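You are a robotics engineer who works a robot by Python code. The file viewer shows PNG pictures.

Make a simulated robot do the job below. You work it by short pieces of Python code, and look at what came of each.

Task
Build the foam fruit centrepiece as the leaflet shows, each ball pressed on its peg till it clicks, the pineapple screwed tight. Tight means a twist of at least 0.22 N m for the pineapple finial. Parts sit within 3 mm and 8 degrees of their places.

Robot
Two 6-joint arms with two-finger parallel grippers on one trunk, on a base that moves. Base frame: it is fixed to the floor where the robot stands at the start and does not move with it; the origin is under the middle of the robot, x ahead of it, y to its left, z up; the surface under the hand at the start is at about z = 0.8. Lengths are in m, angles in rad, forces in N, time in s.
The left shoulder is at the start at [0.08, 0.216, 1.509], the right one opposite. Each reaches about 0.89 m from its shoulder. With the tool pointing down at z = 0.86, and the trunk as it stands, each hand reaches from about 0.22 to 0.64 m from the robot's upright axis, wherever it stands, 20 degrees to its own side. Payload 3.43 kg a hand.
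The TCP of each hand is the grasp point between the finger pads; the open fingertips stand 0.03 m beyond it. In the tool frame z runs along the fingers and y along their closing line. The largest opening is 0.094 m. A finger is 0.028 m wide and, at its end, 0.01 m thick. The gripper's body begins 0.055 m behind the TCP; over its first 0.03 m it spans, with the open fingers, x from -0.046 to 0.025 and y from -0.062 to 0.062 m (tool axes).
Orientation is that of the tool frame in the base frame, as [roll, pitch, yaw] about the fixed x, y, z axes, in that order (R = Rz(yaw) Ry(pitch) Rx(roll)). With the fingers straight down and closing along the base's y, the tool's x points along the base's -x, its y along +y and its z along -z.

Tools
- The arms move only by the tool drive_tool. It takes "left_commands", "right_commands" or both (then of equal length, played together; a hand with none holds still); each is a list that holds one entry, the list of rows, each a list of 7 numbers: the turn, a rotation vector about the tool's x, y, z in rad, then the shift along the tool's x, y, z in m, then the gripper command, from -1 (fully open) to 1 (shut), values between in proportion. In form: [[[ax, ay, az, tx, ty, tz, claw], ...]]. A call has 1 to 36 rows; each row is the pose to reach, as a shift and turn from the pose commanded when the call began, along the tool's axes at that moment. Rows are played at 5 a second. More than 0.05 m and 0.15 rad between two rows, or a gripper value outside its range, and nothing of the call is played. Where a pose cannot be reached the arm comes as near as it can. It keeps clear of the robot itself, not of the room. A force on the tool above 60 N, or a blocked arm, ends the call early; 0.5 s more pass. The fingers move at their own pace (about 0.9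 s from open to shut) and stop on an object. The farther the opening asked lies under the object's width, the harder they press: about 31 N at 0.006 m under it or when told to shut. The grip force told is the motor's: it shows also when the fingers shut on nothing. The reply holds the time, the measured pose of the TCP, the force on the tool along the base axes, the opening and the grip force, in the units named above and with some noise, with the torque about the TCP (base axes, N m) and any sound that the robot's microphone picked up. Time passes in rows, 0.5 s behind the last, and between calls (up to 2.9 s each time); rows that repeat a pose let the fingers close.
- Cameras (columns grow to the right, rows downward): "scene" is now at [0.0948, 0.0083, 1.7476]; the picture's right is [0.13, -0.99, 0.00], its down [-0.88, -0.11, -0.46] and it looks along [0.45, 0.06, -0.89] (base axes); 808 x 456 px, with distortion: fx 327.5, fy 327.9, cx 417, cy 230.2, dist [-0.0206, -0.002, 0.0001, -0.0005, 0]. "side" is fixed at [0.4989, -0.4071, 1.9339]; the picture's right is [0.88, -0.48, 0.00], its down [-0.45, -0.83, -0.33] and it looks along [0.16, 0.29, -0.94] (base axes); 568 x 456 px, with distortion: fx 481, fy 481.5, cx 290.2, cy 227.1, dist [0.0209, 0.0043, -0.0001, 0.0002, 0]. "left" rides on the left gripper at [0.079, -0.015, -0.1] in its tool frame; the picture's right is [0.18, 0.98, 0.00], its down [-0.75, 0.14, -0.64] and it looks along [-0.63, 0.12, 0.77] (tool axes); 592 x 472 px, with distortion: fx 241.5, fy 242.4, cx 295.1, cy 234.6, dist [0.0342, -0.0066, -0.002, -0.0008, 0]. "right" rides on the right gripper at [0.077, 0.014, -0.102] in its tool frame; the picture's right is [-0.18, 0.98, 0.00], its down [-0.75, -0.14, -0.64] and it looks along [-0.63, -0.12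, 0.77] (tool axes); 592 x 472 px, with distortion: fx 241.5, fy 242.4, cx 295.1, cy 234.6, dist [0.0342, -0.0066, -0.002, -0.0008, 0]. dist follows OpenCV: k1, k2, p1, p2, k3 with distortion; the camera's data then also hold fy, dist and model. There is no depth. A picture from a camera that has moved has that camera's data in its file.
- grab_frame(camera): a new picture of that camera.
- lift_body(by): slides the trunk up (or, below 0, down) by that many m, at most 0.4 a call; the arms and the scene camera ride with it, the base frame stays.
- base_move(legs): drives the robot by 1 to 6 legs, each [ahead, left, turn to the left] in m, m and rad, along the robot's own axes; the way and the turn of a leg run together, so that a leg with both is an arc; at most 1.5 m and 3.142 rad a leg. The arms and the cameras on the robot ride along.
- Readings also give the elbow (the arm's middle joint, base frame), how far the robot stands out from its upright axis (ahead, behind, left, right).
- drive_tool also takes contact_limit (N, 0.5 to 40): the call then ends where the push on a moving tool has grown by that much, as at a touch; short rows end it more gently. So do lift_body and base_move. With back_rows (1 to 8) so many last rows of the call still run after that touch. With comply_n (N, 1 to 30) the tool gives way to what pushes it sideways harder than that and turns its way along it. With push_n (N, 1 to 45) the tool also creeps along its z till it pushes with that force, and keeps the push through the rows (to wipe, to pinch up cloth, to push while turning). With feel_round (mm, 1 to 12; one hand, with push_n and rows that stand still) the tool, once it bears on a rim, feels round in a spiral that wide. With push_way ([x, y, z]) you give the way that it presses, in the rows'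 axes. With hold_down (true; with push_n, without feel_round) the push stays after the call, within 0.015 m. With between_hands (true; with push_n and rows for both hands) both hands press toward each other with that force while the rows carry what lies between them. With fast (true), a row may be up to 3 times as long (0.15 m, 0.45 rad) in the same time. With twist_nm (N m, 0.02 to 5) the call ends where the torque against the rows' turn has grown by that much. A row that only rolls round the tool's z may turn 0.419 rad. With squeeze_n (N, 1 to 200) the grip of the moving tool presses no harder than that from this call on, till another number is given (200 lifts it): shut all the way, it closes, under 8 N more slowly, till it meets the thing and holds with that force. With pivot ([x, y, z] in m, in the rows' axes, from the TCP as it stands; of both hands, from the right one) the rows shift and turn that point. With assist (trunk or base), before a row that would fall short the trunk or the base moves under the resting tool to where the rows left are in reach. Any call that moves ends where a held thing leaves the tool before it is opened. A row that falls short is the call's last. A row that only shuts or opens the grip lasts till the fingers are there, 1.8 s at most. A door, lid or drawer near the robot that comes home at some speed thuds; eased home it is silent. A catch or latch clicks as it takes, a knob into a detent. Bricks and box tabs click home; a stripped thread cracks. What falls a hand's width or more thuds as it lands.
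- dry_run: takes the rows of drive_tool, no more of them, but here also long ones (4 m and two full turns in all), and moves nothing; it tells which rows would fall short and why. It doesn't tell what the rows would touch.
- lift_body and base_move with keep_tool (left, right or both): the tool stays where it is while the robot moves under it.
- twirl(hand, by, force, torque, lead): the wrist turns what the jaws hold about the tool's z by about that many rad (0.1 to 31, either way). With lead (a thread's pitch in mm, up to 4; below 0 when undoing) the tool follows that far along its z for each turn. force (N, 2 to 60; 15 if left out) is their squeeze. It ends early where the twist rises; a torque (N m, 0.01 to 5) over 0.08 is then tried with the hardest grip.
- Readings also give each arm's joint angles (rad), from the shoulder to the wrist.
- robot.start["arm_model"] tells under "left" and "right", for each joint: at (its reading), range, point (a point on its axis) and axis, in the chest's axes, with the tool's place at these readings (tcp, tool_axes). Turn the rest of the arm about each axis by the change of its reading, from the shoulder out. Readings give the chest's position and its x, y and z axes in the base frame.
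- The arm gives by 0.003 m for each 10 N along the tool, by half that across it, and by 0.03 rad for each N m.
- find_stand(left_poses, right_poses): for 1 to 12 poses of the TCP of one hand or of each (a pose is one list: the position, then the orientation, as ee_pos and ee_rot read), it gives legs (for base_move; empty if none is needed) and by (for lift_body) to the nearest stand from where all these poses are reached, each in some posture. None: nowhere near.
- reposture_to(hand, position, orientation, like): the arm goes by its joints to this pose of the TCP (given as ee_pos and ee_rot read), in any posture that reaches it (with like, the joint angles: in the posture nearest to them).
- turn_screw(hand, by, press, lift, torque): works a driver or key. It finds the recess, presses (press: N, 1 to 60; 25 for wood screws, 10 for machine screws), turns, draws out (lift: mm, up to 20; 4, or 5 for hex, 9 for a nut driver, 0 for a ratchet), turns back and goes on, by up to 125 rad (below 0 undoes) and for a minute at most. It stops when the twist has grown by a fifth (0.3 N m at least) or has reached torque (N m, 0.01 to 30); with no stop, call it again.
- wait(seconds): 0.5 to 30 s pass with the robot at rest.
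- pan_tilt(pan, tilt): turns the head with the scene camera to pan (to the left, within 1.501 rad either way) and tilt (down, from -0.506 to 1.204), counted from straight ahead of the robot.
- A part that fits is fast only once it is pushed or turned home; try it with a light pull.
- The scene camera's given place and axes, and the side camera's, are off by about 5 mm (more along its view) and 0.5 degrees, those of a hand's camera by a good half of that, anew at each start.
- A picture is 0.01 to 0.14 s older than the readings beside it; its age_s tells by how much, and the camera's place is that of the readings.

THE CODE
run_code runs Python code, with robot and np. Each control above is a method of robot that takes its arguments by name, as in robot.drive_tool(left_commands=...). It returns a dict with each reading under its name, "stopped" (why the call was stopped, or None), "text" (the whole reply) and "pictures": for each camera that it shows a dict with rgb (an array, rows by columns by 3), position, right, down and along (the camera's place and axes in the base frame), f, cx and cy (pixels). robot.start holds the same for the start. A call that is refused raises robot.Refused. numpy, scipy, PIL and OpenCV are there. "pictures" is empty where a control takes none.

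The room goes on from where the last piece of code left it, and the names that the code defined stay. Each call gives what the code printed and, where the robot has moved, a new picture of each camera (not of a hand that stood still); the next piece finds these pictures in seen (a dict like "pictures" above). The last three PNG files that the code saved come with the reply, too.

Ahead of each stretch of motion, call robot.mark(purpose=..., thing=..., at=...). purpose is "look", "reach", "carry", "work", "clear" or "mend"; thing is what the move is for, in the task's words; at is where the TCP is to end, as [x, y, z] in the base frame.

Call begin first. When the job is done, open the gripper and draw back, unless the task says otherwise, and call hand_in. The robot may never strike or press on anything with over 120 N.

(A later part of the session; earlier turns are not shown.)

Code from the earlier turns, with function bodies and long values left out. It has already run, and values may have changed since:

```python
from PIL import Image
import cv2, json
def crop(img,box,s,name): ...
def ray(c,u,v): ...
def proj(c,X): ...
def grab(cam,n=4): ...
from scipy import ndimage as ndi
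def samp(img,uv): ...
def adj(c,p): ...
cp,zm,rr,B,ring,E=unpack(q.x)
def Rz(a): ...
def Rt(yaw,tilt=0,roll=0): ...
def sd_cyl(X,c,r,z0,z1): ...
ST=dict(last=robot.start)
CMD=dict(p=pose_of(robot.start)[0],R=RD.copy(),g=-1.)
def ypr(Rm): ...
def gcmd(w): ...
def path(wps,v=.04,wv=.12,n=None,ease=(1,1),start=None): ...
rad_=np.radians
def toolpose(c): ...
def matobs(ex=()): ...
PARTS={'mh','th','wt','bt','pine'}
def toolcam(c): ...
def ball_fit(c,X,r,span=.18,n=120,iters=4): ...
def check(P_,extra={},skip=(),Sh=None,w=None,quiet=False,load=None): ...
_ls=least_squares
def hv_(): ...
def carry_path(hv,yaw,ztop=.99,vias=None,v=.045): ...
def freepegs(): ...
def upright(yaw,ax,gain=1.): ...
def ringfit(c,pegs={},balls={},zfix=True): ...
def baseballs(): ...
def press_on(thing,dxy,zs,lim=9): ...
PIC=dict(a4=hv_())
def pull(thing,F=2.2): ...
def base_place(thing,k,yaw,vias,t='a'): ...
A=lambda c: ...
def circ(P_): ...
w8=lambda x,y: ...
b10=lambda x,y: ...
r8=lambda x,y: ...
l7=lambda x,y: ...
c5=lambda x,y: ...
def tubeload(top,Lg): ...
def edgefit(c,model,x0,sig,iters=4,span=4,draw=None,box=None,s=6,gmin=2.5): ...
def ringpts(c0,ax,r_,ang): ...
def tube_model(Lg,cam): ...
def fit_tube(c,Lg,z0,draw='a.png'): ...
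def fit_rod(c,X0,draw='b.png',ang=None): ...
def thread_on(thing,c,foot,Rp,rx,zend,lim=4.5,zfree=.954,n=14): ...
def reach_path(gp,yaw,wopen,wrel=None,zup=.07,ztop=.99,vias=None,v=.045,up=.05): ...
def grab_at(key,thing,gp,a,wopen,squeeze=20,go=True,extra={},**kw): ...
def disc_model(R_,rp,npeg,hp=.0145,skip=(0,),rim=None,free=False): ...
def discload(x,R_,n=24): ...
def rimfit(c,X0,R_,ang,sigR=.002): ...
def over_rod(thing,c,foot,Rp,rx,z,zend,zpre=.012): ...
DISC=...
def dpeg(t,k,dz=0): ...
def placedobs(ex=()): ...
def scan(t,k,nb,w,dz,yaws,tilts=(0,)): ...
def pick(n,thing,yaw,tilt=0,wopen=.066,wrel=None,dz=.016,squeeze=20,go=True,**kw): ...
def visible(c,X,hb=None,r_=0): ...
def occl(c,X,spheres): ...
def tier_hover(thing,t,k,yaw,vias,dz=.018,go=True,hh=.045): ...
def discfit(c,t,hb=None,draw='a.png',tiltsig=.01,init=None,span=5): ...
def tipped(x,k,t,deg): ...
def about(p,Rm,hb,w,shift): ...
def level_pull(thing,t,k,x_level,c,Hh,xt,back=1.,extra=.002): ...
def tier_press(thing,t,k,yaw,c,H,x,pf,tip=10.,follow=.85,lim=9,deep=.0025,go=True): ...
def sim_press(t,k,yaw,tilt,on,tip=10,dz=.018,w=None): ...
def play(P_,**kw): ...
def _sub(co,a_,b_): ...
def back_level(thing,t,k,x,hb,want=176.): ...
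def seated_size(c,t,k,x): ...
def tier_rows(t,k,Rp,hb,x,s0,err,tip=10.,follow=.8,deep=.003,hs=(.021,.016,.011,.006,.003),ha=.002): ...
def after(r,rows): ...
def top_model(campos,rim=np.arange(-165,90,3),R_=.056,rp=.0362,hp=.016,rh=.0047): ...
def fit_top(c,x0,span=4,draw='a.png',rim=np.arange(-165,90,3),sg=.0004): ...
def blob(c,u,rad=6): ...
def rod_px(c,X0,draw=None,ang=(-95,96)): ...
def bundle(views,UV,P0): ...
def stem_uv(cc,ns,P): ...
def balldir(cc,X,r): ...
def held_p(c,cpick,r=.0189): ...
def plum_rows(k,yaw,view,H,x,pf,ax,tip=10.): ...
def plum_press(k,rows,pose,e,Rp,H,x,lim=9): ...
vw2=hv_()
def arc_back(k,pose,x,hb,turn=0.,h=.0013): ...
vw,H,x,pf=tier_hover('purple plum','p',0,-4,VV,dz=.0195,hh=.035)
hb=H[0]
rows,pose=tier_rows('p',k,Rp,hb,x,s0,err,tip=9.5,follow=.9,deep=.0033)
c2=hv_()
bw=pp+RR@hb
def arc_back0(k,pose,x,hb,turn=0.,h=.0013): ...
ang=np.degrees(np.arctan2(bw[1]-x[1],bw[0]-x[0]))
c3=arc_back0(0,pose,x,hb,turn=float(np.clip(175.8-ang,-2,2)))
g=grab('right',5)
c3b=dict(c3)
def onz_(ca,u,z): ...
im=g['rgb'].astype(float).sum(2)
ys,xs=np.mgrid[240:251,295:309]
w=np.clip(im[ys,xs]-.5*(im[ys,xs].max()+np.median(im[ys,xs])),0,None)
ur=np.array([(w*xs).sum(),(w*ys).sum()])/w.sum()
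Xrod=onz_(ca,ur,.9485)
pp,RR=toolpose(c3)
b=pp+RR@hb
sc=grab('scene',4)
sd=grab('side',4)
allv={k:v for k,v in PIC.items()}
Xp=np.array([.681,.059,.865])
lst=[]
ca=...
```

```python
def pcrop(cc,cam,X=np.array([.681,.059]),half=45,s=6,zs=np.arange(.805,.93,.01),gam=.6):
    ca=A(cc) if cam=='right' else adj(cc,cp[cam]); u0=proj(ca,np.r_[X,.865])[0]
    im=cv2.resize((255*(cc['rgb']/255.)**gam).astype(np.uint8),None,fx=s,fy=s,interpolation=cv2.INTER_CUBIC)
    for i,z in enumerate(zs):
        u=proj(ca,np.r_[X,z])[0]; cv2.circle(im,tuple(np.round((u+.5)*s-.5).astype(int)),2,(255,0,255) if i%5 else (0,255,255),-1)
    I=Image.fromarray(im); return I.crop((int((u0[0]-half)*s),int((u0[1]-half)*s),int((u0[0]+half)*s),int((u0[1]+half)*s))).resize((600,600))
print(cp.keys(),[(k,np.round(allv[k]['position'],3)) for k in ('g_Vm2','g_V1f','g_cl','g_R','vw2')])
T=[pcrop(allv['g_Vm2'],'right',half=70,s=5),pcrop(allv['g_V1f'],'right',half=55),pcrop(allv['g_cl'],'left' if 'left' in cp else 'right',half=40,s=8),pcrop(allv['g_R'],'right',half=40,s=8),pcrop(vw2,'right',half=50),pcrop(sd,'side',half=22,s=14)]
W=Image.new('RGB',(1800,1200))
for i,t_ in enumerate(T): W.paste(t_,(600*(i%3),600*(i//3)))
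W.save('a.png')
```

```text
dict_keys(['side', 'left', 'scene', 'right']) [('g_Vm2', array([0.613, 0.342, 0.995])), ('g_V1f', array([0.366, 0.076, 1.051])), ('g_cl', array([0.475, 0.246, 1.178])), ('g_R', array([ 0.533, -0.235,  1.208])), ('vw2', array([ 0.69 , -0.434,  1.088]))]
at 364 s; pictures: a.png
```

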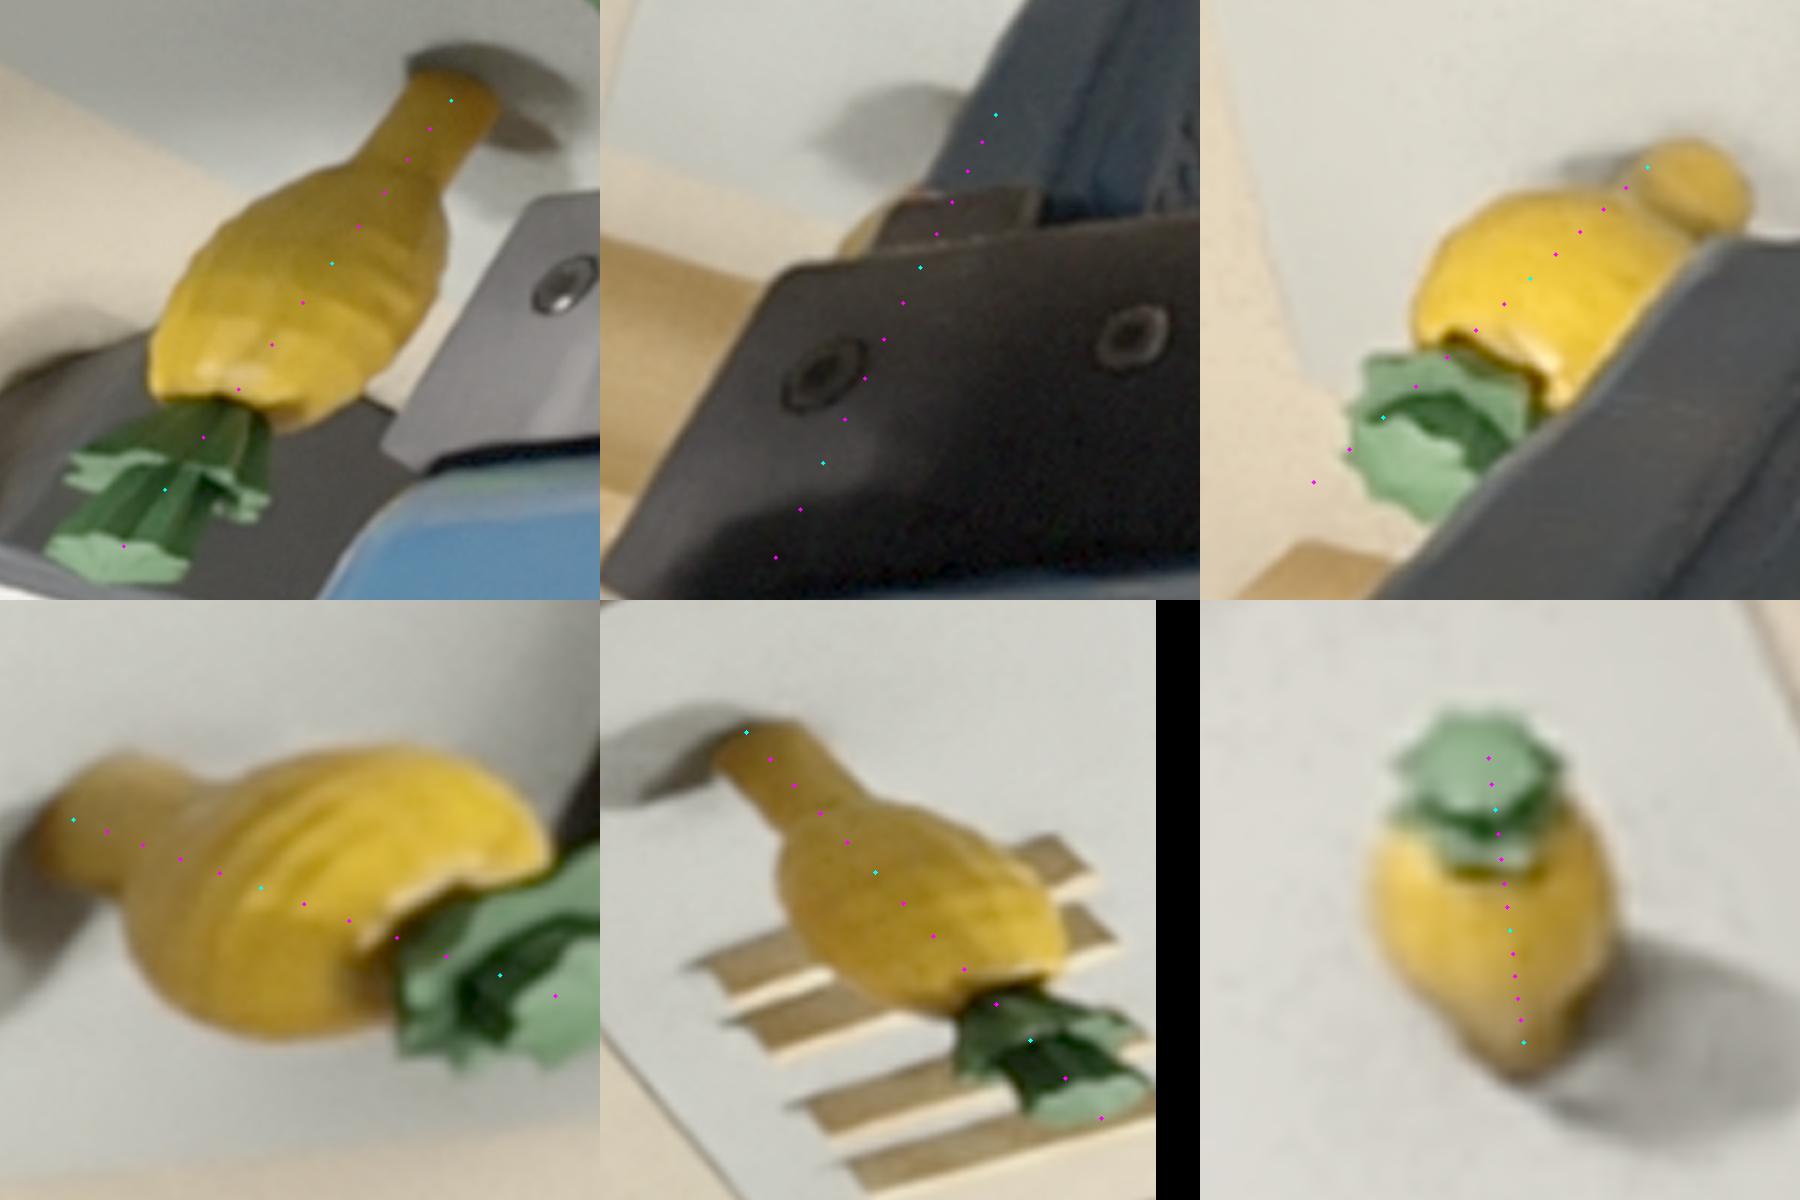

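```python
def pine_pts(c0,ax,sh,cam,stem=True,foot=True):
    """c0 foot centre, ax unit axis (up), sh=(rs,hs,hb,rb,ab,ht): outline points and nudged points"""
    rs,hs,hb_,rb,ab,ht=sh; v=cam-c0; e1=v-ax*(v@ax); D_=np.linalg.norm(e1); e1/=D_; e2=np.cross(ax,e1); H_=v@ax; out=[];nud=[];tag=[]
    f=lambda r_,a,h:c0+r_*np.cos(a)*e1+r_*np.sin(a)*e2+h*ax
    if stem:
        a=np.arccos(rs/D_)
        for s in (1,-1):
            for h in np.linspace(.002,.02,10): out.append(f(rs,s*a,h)); nud.append(f(rs,s*a,h+.0003)); tag.append(0)
    if foot:
        for b in np.radians(np.arange(-75,76,10)): out.append(f(rs,b,0)); nud.append(f(rs,b+.02,0)); tag.append(1)
    q=np.array([D_/rb,0,(H_-hb_)/ab]); n=np.linalg.norm(q); qh=q/n; u2=np.array([0,1.,0]); u1=np.cross(u2,qh)
    g=lambda b:(lambda p:c0+p[0]*rb*e1+p[1]*rb*e2+(hb_+p[2]*ab)*ax)(qh/n+np.sqrt(1-1/n**2)*(np.cos(b)*u1+np.sin(b)*u2))
    for b in np.radians(np.r_[np.arange(35,128,4),-np.arange(35,128,4)]): out.append(g(b)); nud.append(g(b+.01)); tag.append(2)
    return np.array(out),np.array(nud),np.array(tag)
def edge_search(ca,X,X2,sp,gmin=2.5):
    img=(255*(ca['rgb']/255.)**.7); u=proj(ca,X); t=proj(ca,X2)-u; t/=np.linalg.norm(t,axis=1)[:,None]; nrm=np.c_[-t[:,1],t[:,0]]
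    sv=np.linspace(-sp,sp,41); col=samp(img,u[:,None]+sv[None,:,None]*nrm[:,None]); st=sv[1]-sv[0]
    g=np.linalg.norm(ndi.gaussian_filter1d(col,.6/st,axis=1,order=1),axis=2)/st; k=g[:,2:-2].argmax(1)+2; i=np.arange(len(u))
    ok=(g[i,k]>gmin)&(k>2)&(k<38)&(u[:,0]>3)&(u[:,0]<ca['rgb'].shape[1]-4)&(u[:,1]>3)&(u[:,1]<ca['rgb'].shape[0]-4); return u+sv[k][:,None]*nrm,nrm,ok
VS=[A(allv['g_Vm2']),A(vw2),A(allv['g_R']),adj(sd,cp['side']),adj(sc,cp['scene'])]
z0=np.r_[.683,.061,.8045,.0098,.028,.056,.021,.033,np.zeros(3*len(VS))]; sg=np.r_[.005,.005,.0007,.002,.004,.006,.003,.005,np.full(3*len(VS),.0012)]; z=z0.copy()
def mdl(z,j): return pine_pts(z[:3]+z[8+3*j:11+3*j],np.array([0,0,1.]),np.r_[z[3:8],0],VS[j]['position'])
for sp in (5,4,3,2,1.5):
    S=[edge_search(VS[j],*mdl(z,j)[:2],sp*(1 if j<3 else .6)) for j in range(len(VS))]
    f=lambda y:np.concatenate([(((proj(VS[j],mdl(y,j)[0])-w)*n).sum(1)/.4)[ok] for j,(w,n,ok) in enumerate(S)]+[(y-z0)/sg*2])
    z=_ls(f,z,x_scale=sg,loss='cauchy').x
print(z[:8]); print((z[8:]*1000).round(1).reshape(-1,3)); zp=z.copy()
W=Image.new('RGB',(1800,1200))
for j,(half,s) in enumerate(((70,5),(50,6),(48,7),(22,14),(22,14))):
    ca=VS[j]; u0=proj(ca,np.r_[z[:2],.865])[0]; im=cv2.resize((255*(ca['rgb']/255.)**.6).astype(np.uint8),None,fx=s,fy=s,interpolation=cv2.INTER_CUBIC); c0=z[:3]+z[8+3*j:11+3*j]
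    for u in proj(ca,mdl(z,j)[0]): cv2.circle(im,tuple(np.round((u+.5)*s-.5).astype(int)),1,(255,0,255),-1)
    for h,r_ in ((.083,.012),(.099,.014),(.1135,.011)):
        for u in proj(ca,ringpts(c0+[0,0,h],np.array([0,0,1.]),r_,np.radians(np.arange(0,360,15)))[0]): cv2.circle(im,tuple(np.round((u+.5)*s-.5).astype(int)),1,(0,0,255),-1)
    W.paste(Image.fromarray(im).crop((int((u0[0]-half)*s),int((u0[1]-half)*s),int((u0[0]+half)*s),int((u0[1]+half)*s))).resize((600,600)),(600*(j%3),600*(j//3)))
W.save('a.png')
```

```text
[0.6804 0.0623 0.8045 0.0104 0.028  0.0593 0.022  0.0321]
[[ 0.2 -0.   0. ]
 [ 0.   4.3  0.3]
 [ 0.4 -0.1  0.1]
 [-0.7 -0.1 -0.1]
 [-0.5  2.7 -0.2]]
at 364 s; pictures: a.png
```

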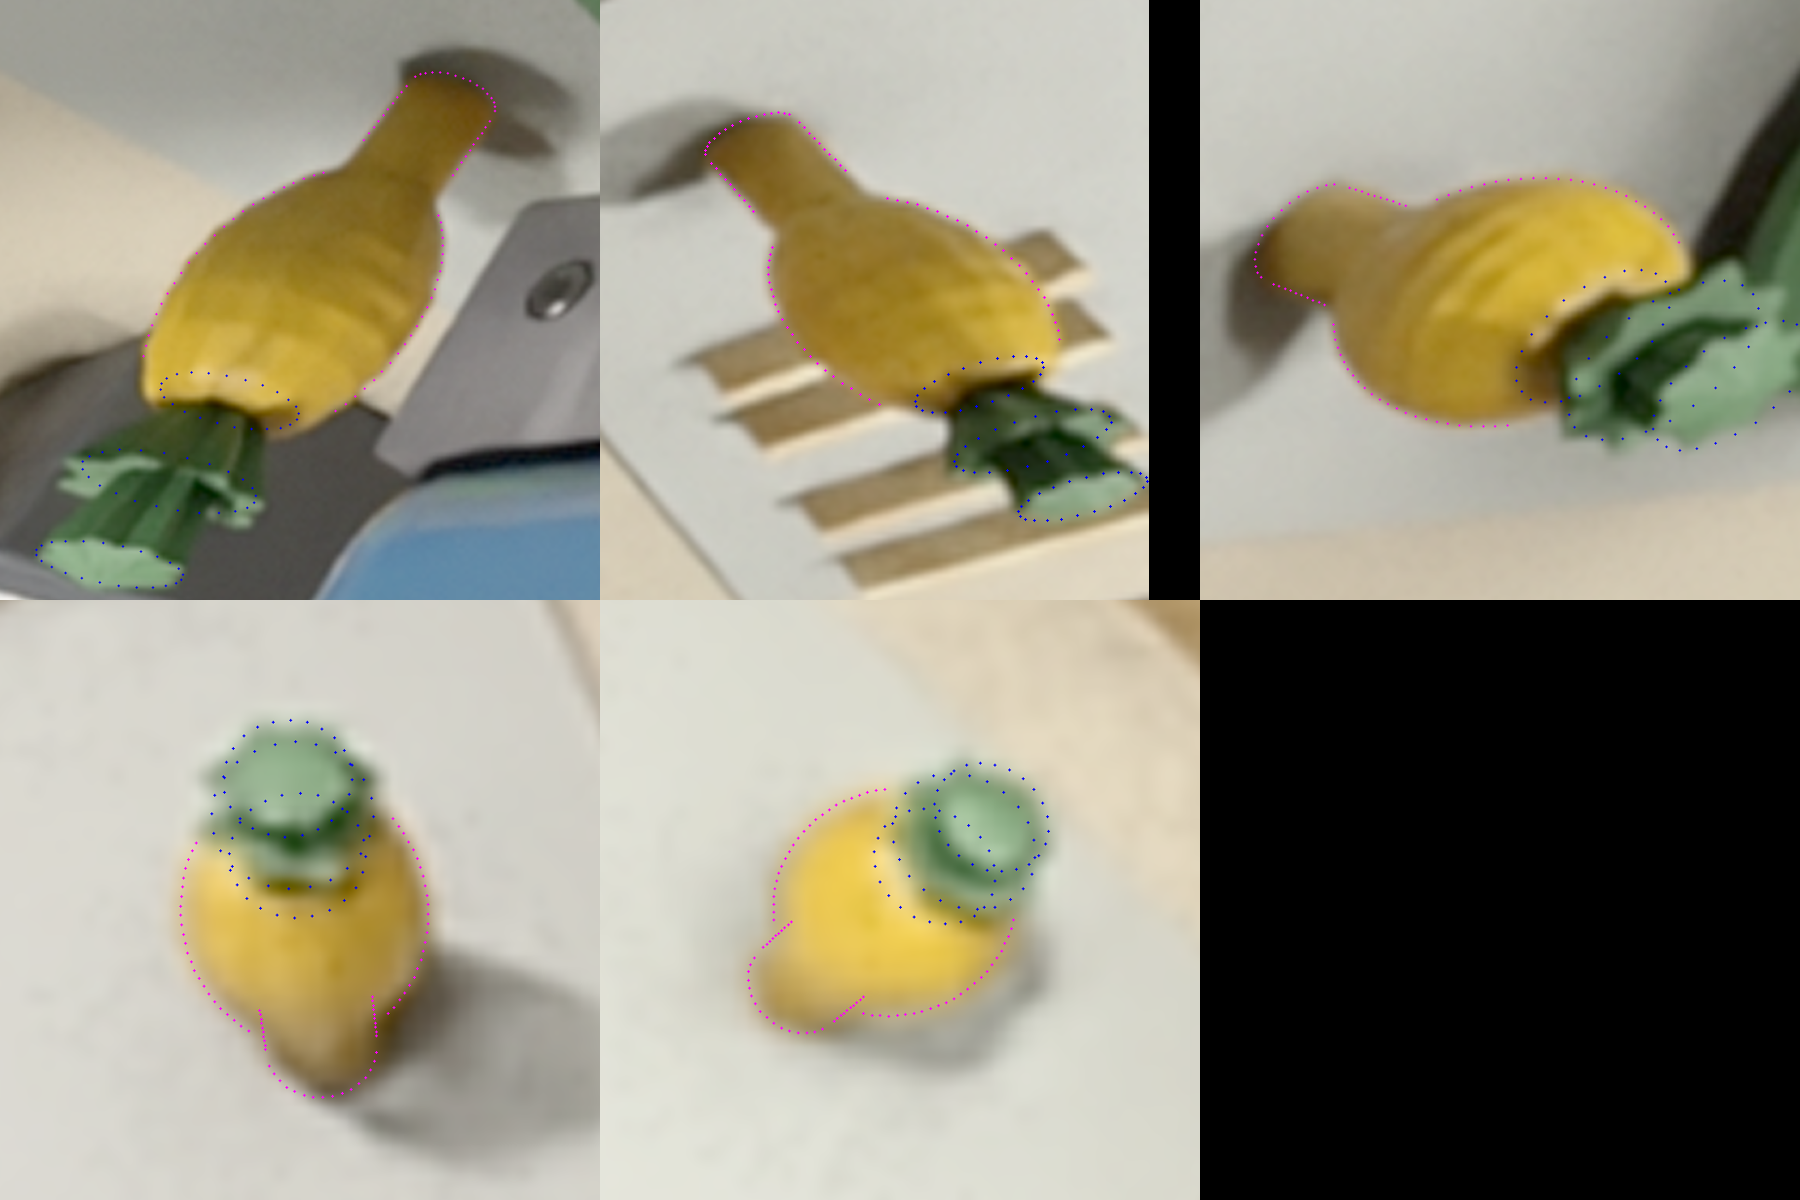

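```python
PX=np.array([.6804,.0625]); ST['tilt']=0
e=toolpose(c3)[0]-CMD['p']; print(e,np.degrees(ypr(CMD['R'])))
hvp=np.r_[PX,.958]; aP=(rad_(100),0)
def to_pine():
    p0=CMD['p']; y0=ypr(CMD['R']); ye=np.r_[aP,0]; g1=gcmd(.048); g2=gcmd(.064)
    w=[(p0+[0,0,.04],y0,g1),(np.array([.703,-.27,1.03]),y0*.68+ye*.32,g1*.7+g2*.3),(np.array([.688,-.06,1.01]),y0*.2+ye*.8,g2),(np.r_[PX+[0,-.008],.975],ye,g2),(hvp,ye,g2)]
    return [(p0,CMD['R'],g1)]+path(w,v=.045,start=(p0,CMD['R'],g1))
Pf=to_pine(); ex={**matobs(['pine']),**placedobs([('p',0)]),'pine':lambda X:np.minimum(sd_cyl(X,PX,.022,.8,.89),sd_cyl(X,PX,.016,.8,.919))}
m,qs,Dd=check(Pf[1:],ex)
check([(np.r_[PX,z],Rt(*aP),gcmd(.064)) for z in (.94,.92,.9,.883)],ex)
print('round the rod:')
for y in range(110,-200,-40): print(y,end=' '); check([(np.r_[.7447,-.405,z],Rt(rad_(y)),gcmd(.052)) for z in (1.015,1.03)],placedobs())
print(robot.start['arm_model']['right'])
```

```text
[-0.0005  0.0014 -0.0006] [-3.0003 -0.3126 -0.1256]
20 rows; clear {'rod': (0.029, 0), 'tube': (0.035, 0), 'on_l': (0.039, 0), 'TOP': (0.022, 0), 'on_p': (0.023, 0), 'pine': (0.018, 19)} reach 0.583 q1 1.41 q4 1.95 q6 -1.95 q7 -1.43..-0.71
4 rows; clear {'pine': (0.01, 1)} reach 0.547 q1 0.29 q4 1.71 q6 -1.69 q7 -1.39..-1.39
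round the rod:
110 2 rows; clear {'rod': (0.039, 0), 'on_p': (0.01, 0)} reach 0.596 q1 1.37 q4 1.29 q6 -1.78 q7 -2.64..-2.64
70 2 rows; clear {'rod': (0.04, 0), 'on_p': (0.01, 0)} reach 0.596 q1 1.37 q4 1.29 q6 -1.78 q7 -1.94..-1.94
30 2 rows; clear {'rod': (0.04, 0), 'on_p': (0.01, 0)} reach 0.596 q1 1.37 q4 1.29 q6 -1.78 q7 -1.24..-1.24
-10 2 rows; clear {'rod': (0.039, 0), 'on_p': (0.01, 0)} reach 0.596 q1 1.37 q4 1.29 q6 -1.78 q7 -0.55..-0.55
-50 2 rows; clear {'rod': (0.039, 0), 'on_p': (0.01, 0)} reach 0.596 q1 1.37 q4 1.29 q6 -1.78 q7 0.15..0.15
-90 2 rows; clear {'rod': (0.04, 0), 'on_p': (0.01, 0)} reach 0.596 q1 1.37 q4 1.29 q6 -1.78 q7 0.85..0.85
-130 2 rows; clear {'rod': (0.04, 0), 'on_p': (0.01, 0)} reach 0.596 q1 1.37 q4 1.29 q6 -1.78 q7 1.55..1.55
-170 2 rows; clear {'wall': (0.041, 0), 'rod': (0.04, 0), 'on_p': (0.01, 0)} reach 0.596 q1 1.37 q4 1.29 q6 -1.78 q7 2.25..2.25
{'at': [0.06301, 0.56392, 0.0, 1.40708, 0.0, -1.971, -0.06301], 'range': [[-1.8675, 1.8675], [-1.15192, 2.16421], [0.0, 0.0], [0.03491, 2.56563], [-2.86234, 2.86234], [-2.00713, 2.00713], [-3.00197, 3.00197]], 'point': [[0.0795, -0.2156, 0.1021], [0.0796, -0.2156, 0.0002], [0.1376, -0.2193, -0.0916], [0.3042, -0.2298, -0.2863], [0.412, -0.2366, -0.2807], [0.6105, -0.2491, -0.1965], [0.6105, -0.2491, -0.2665]], 'axis': [[0.0003, 0.0, -1.0], [-0.063, -0.998, 0.0], [0.0, 0.0, 0.0], [-0.063, -0.998, 0.0], [0.919, -0.058, 0.3899], [-0.063, -0.998, 0.0001], [0.0004, -0.0001, -1.0]], 'slides': [False, False, False, False, False, False, False], 'tcp': [0.6105, -0.2491, -0.4015], 'tool_axes': [[-1.0, 0.0001, -0.0004], [0.0001, 1.0, -0.0001], [0.0004, -0.0001, -1.0]]}
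at 364 s; pictures: none, as the robot has not moved
```

```python
c0=np.r_[Xrod[:2],0]; rws=[]
for d_ in (1.2,2.4):
    M=Rz(rad_(d_)); rws.append((c0+M@(CMD['p']-[0,0,.0004*d_]-c0),M@CMD['R'],1.))
robot.mark(purpose='work',thing='small disc',at=rws[-1][0].tolist()); r=play(rws); assert 'pop' not in r['text']
c4=hv_(); pp,RR=toolpose(c4); b=pp+RR@hb; print('plum','%.1f'%np.degrees(np.arctan2(*(b-Xrod)[1::-1])))
aP=(rad_(110),0); Pf=to_pine(); m,qs,Dd=check(Pf[1:],ex)
robot.mark(purpose='reach',thing='pineapple finial',at=np.r_[PX,.883].tolist())
r=play(Pf); assert not r['stopped']
Vq=hv_(); print('pose err',((toolpose(Vq)[0]-CMD['p'])*1000).round(1))
crop((255*(Vq['rgb']/255.)**.7).astype(np.uint8),(200,60,400,280),5,'a.png')
sd=grab('side',4); crop(sd['rgb'],(320,280,450,410),8,'b.png')
```

```text
t 365.1 stop: None | p [ 0.7066 -0.4019  0.9764] ypr [-0.6 -0.6 -0.1] F [0.0, 0.6, 1.0] T [-0.04, -0.05, -0.01] open 0.0364 18.5 chest z 1.5074
   >> right joints allow a turn about the tool's z of: [3.665, -2.094]
plum 176.1
21 rows; clear {'rod': (0.028, 0), 'tube': (0.035, 0), 'on_l': (0.038, 0), 'TOP': (0.021, 0), 'on_p': (0.021, 0), 'pine': (0.018, 20)} reach 0.585 q1 1.41 q4 1.95 q6 -1.95 q7 -1.60..-0.76
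t 370.2 stop: None | p [0.68   0.0624 0.9572] ypr [110.3  -0.1   0. ] F [-0.4, 0.5, -0.2] T [0.0, -0.03, 0.01] open 0.0632 0.0 chest z 1.5074
   >> right joints allow a turn about the tool's z of: [4.538, -1.396]
pose err [-0.5  0.3  0.1]
at 370 s; pictures: scene, right, side, a.png, b.png
```

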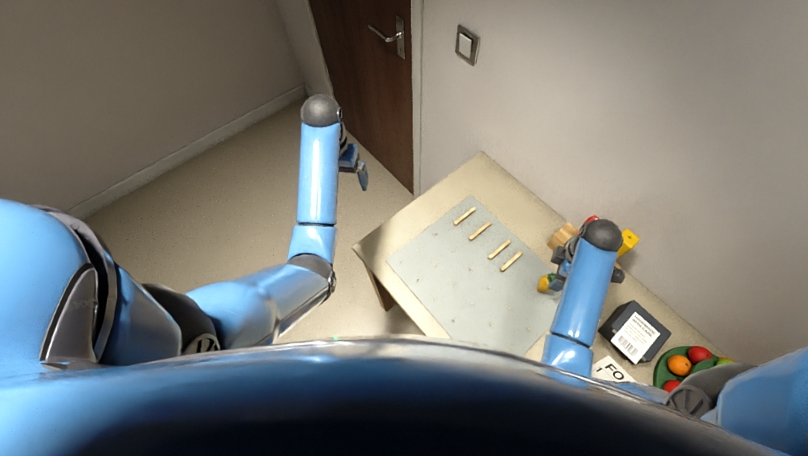

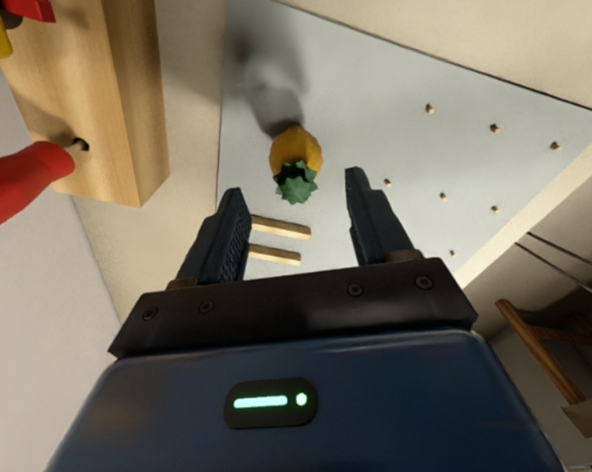

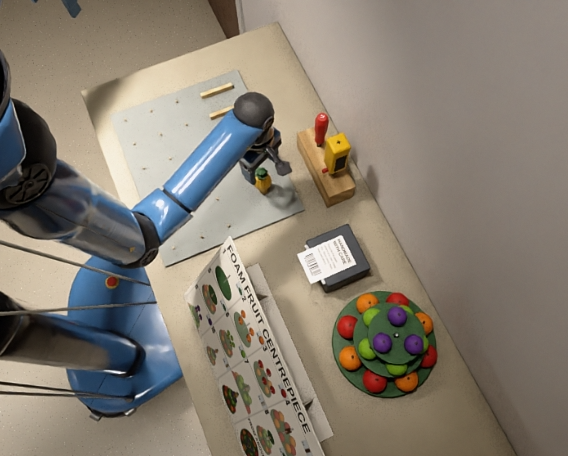

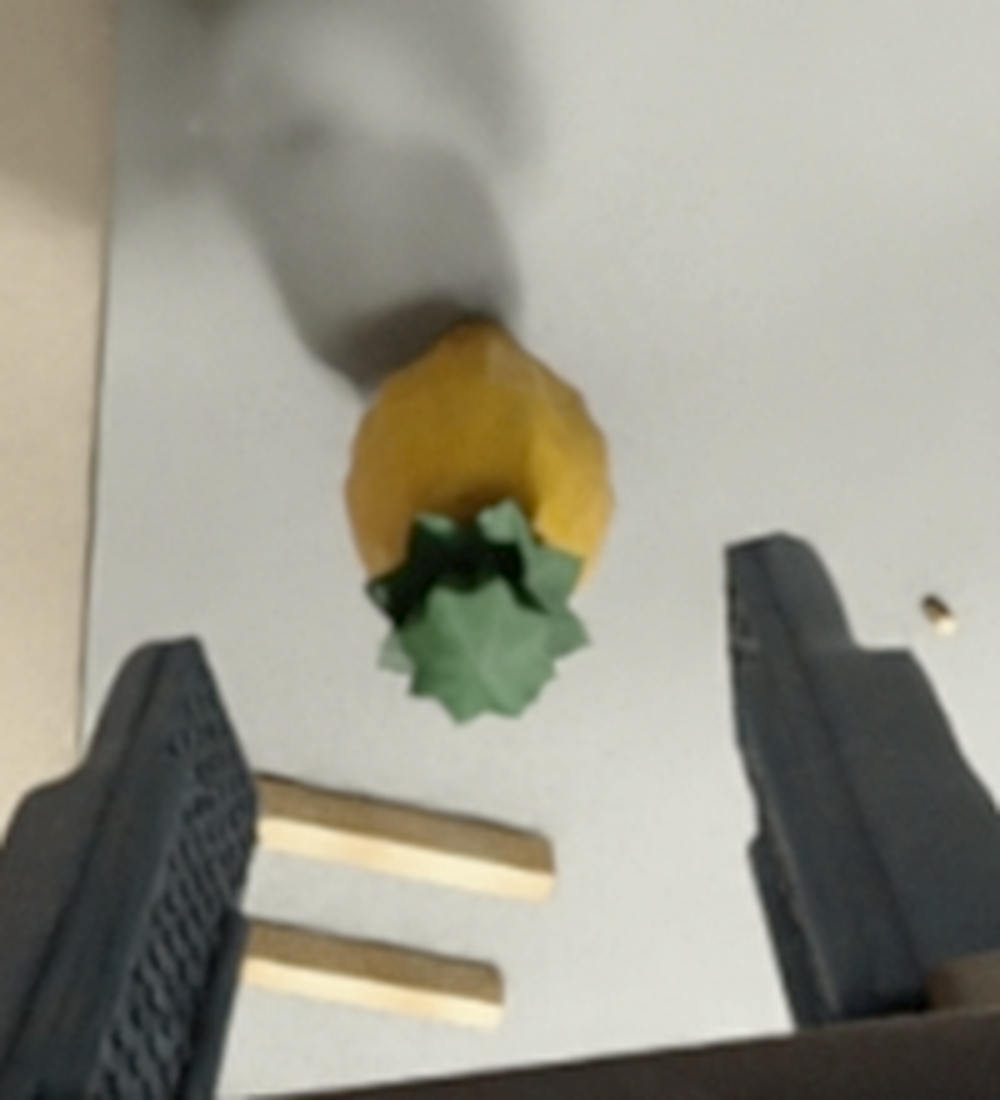

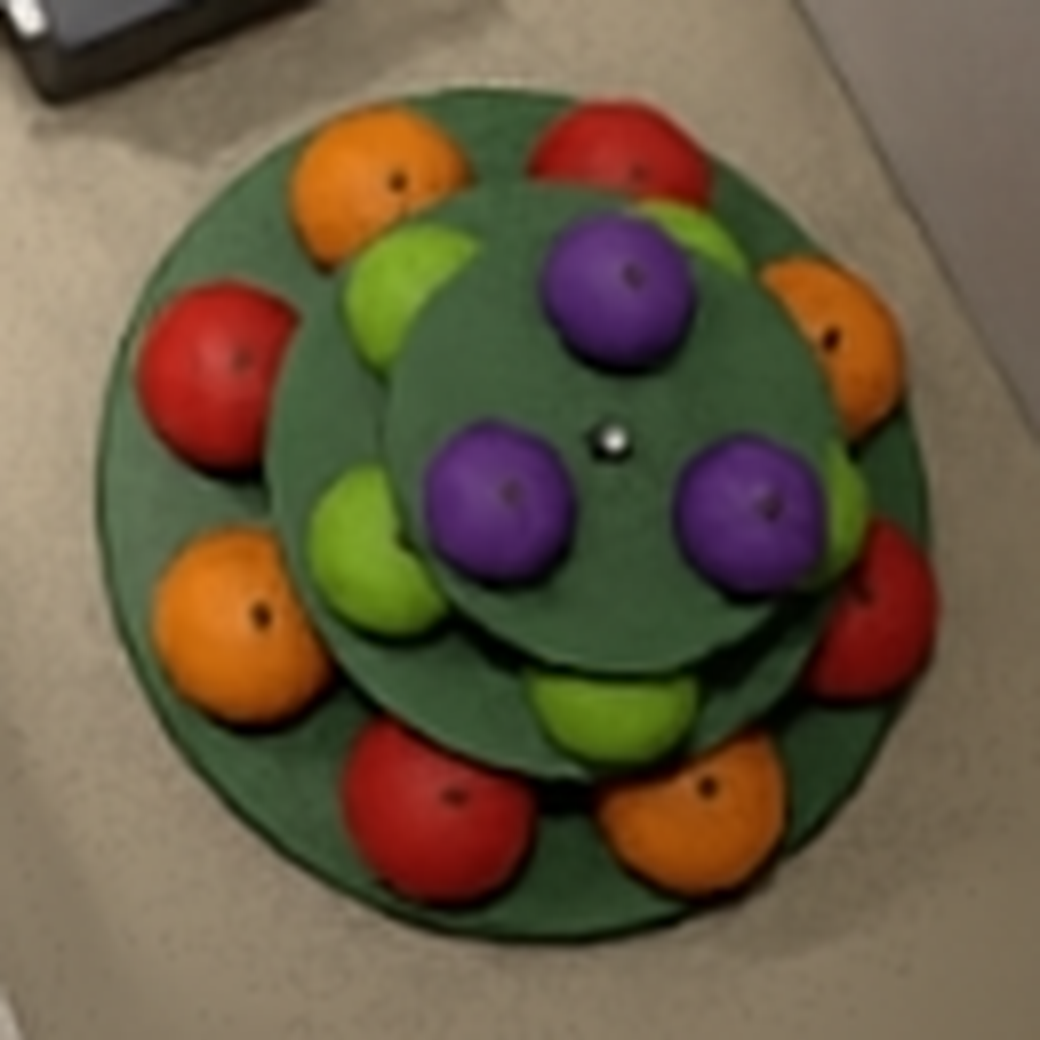

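```python
SH=np.r_[zp[3:8],0]; ca=A(Vq)
def m1(x):
    X,X2,tg=pine_pts(np.r_[x[:2],.8045],np.array([0,0,1.]),SH*[1,1,1,x[2]/SH[3],1,1],ca['position'],stem=False,foot=True); keep=np.ones(len(X),bool); keep[[0,1,2,3,4,11,12,13,14,15]]=False
    return X[keep],X2[keep]
xq=edgefit(ca,m1,[PX[0],PX[1],.022],[.004,.004,.0008],span=4,draw='a.png',box=(255,110,335,215),s=10); print(xq)
print('crown top centre',onz_(ca,(200+480/5-.4,60+658/5-.4),.918))
```

```text
edges 54 of 54 inl 38 mad 0.32
[0.6791 0.0639 0.0219]
crown top centre [0.6787 0.0644 0.918 ]
at 370 s; pictures: a.png
```

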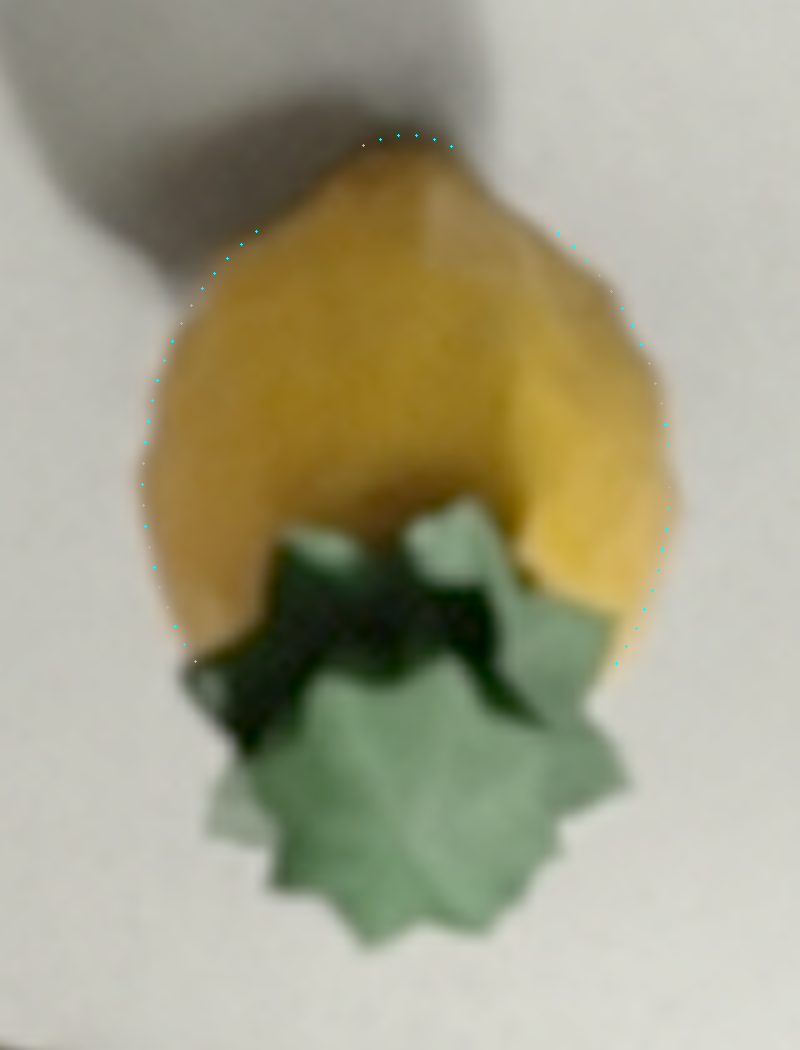

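```python
PX=np.array([.6790,.0640]); e=toolpose(Vq)[0]-CMD['p']; CMD['p']=CMD['p']+e*.8
gp=np.r_[PX,.882]; Rq=Rt(rad_(109.8),rad_(.05),0)
Pf=path([(np.r_[PX,.925],ypr(Rq),gcmd(.06)),(gp,ypr(Rq),gcmd(.056))],v=.03)
robot.mark(purpose='reach',thing='pineapple finial',at=gp.tolist())
r=play(Pf+[(gp,Rq,gcmd(.056)),(gp,Rq,1.)],squeeze_n=25); assert not r['stopped']; PARTS.discard('pine')
Vg=hv_(); print('pose err',((toolpose(Vg)[0]-CMD['p'])*1000).round(1))
crop((255*(grab('right',4)['rgb']/255.)**.7).astype(np.uint8),(220,120,380,290),6,'a.png')
```

```text
t 373.4 stop: None | p [0.6783 0.0642 0.8814] ypr [109.7  -0.1   0.1] F [-0.9, -0.4, 0.4] T [0.0, 0.04, 0.01] open 0.0423 24.7 chest z 1.5074
   >> right joints allow a turn about the tool's z of: [4.538, -1.396]
pose err [-1.   0.4 -0.8]
at 373 s; pictures: scene, right, side, a.png
```

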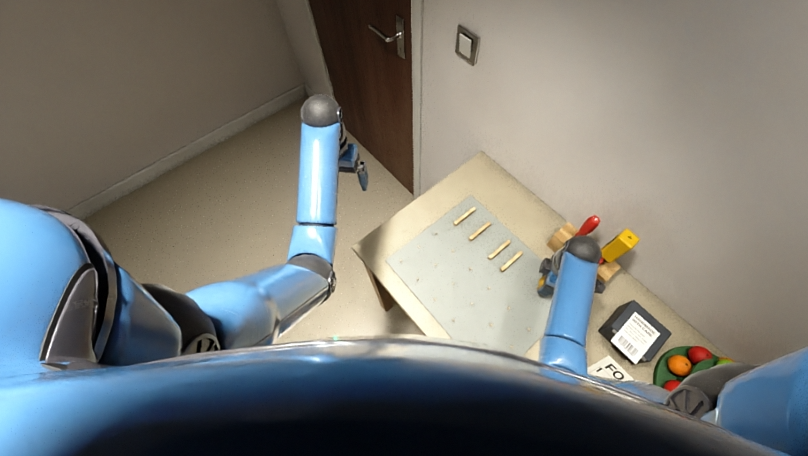

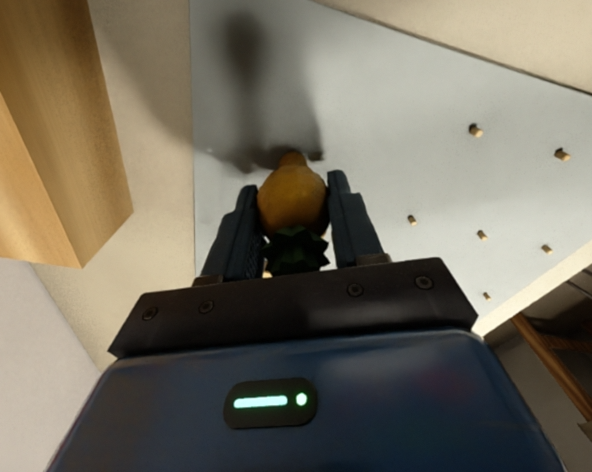

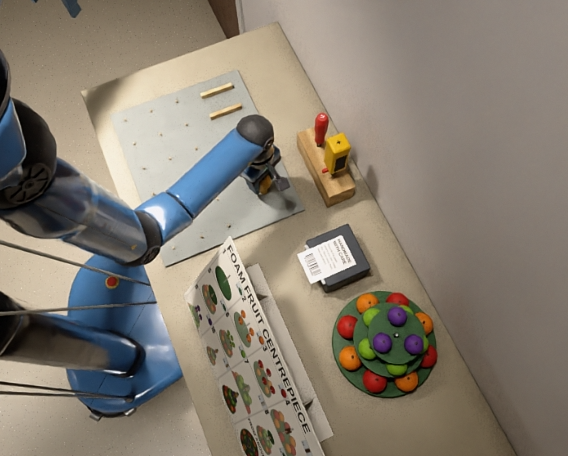

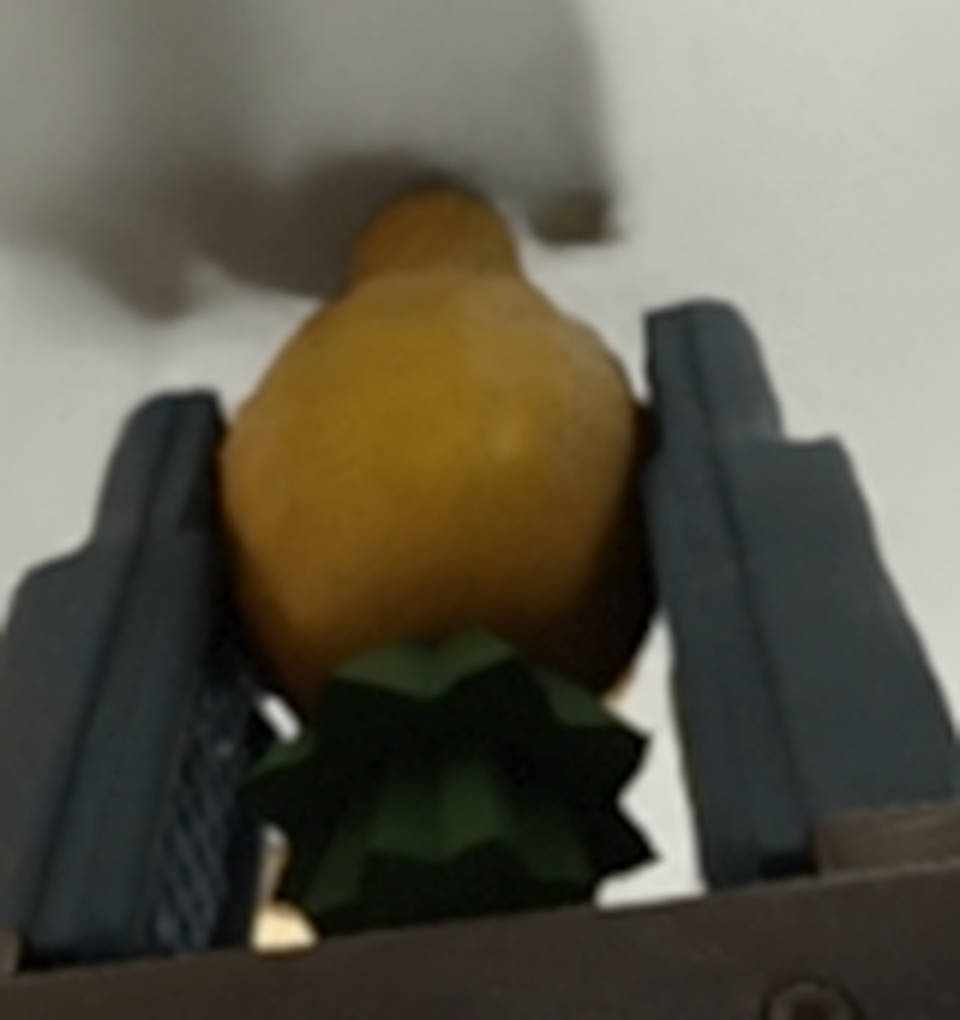

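```python
g=grab('right',5); Vg['rgb']=g['rgb']
def fit_pine(c,x0,draw='a.png',sg=None):
    """x: foot x,y,z in tool frame, lean x,y, rs"""
    t=toolcam(c)
    def m(x):
        ax=np.array([x[3],x[4],-1.]); ax/=np.linalg.norm(ax); sh=SH.copy(); sh[0]=x[5]
        X,X2,tg=pine_pts(x[:3],ax,sh,t['position']); idx=np.arange(len(X)); keep=(tg==1)|((tg==0)&(idx%10<4))|((tg==2)&((idx-36)%24<8)); return X[keep],X2[keep]
    x=edgefit(t,m,x0,sg or [.003,.003,.0005,.03,.03,.0006],span=3,iters=5,draw=draw,box=(245,140,345,245),s=9)
    print('  foot',(x[:3]*1000).round(1),'lean',np.degrees(x[3:5]).round(1),'rs %.4f'%x[5]); return x
pp,RR=toolpose(Vg); f0=RR.T@(np.r_[PX,.8045]-pp); print(f0)
xf0=fit_pine(Vg,[*f0,0,0,.0104])
RX=np.array([.7447,-.4045]); aR=(rad_(110),0); Rm=Rt(*aR); hv=np.r_[RX,.984]-Rm@xf0[:3]
Pd=carry_path(hv,aR,vias=[np.array([.684,-.02,.995]),np.array([.70,-.2,1.035]),np.array([.722,-.34,1.064])],v=.04)
load=np.array([[0,0,z,r_] for z,r_ in ((.067,.011),(.055,.011),(.045,.012),(.03,.02),(.018,.022))])
m,qs,Dd=check(Pd,{**matobs(),**placedobs()},w=.043,load=load)
for p_,R_,g_ in Pd[::2]: print(p_)
```

```text
[ 0.0006 -0.001   0.0767]
  edges 40 of 40 inl 38 mad 0.19
  foot [-0.6 -1.3 76.7] lean [1.7 1.4] rs 0.0110
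17 rows; clear {'L_rod': (0.032, 16), 'L_TOP': (0.044, 16), 'L_on_p': (0.021, 15)} reach 0.575 q1 1.37 q4 1.95 q6 -2.00 q7 -2.64..-1.55
[0.679  0.064  0.8937]
[0.6796 0.0524 0.9545]
[ 0.6836 -0.0147  0.9929]
[ 0.6893 -0.0894  1.0143]
[ 0.6963 -0.1657  1.0283]
[ 0.705  -0.2412  1.0454]
[ 0.717  -0.3162  1.0625]
[ 0.7347 -0.3819  1.063 ]
[ 0.7437 -0.4055  1.0607]
at 373 s; pictures: a.png
```

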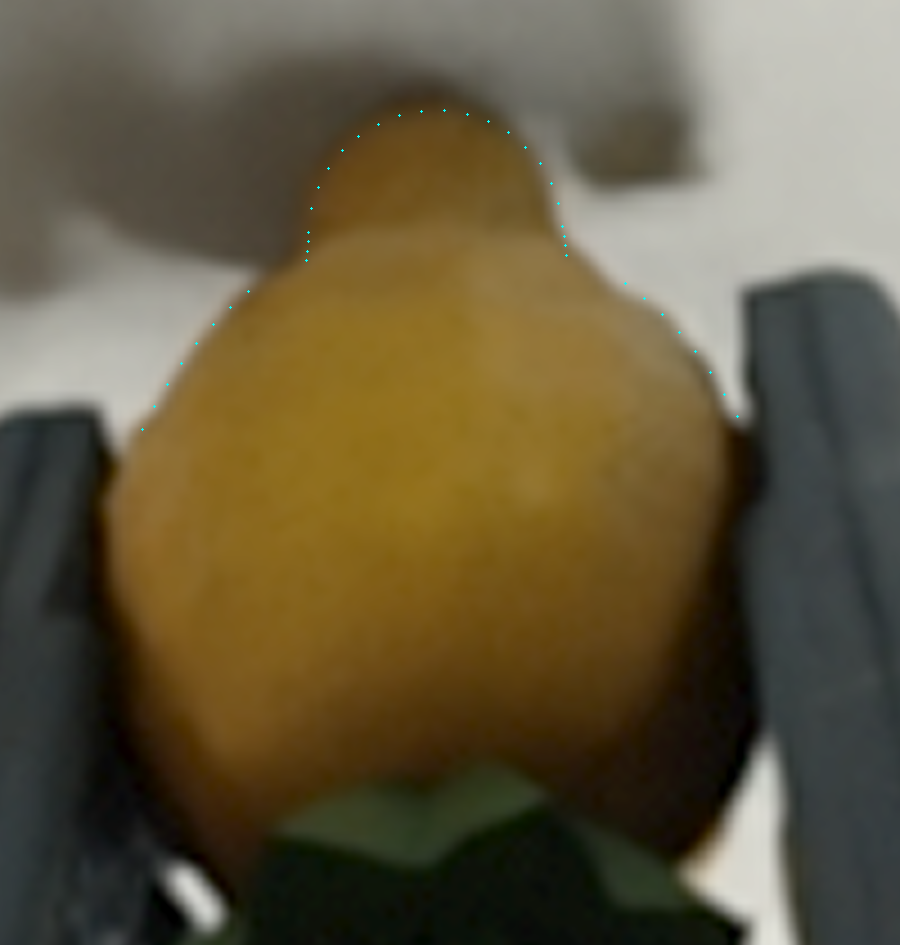

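```python
CMD['p']=CMD['p']+.5*(pp-CMD['p'])
hv=np.r_[RX,.981]-Rm@xf0[:3]
Pd=carry_path(hv,aR,vias=[np.array([.686,-.02,.98]),np.array([.706,-.2,1.02]),np.array([.725,-.345,1.054])],v=.04)
m,qs,Dd=check(Pd,{**matobs(),**placedobs()},w=.043,load=load); assert qs[:,5].min()>-1.98 and min(v[0] for v in m.values())>.01
robot.mark(purpose='carry',thing='pineapple finial',at=(np.r_[RX,.948]-Rm@xf0[:3]).tolist())
r=play(Pd); assert not r['stopped']
Vk=hv_(); Vk['rgb']=grab('right',5)['rgb']; print('pose err',((toolpose(Vk)[0]-CMD['p'])*1000).round(1))
xf1=fit_pine(Vk,xf0)
crop((255*(Vk['rgb']/255.)**.6).astype(np.uint8),(170,0,430,280),4,'b.png')
```

```text
17 rows; clear {'L_rod': (0.029, 16), 'L_TOP': (0.039, 13), 'L_on_p': (0.016, 14)} reach 0.577 q1 1.37 q4 1.90 q6 -1.95 q7 -2.64..-1.55
t 377.2 stop: None | p [ 0.7454 -0.404   1.0586] ypr [110.2   0.1   0.3] F [0.4, 0.3, -0.7] T [-0.01, 0.01, -0.01] open 0.0422 24.5 chest z 1.5074
   >> right joints allow a turn about the tool's z of: [5.585, -0.349]
pose err [1.1 0.8 1.6]
  edges 40 of 40 inl 40 mad 0.16
  foot [-0.9 -1.6 76.7] lean [2.6 1.7] rs 0.0115
at 377 s; pictures: scene, right, side, a.png, b.png
```

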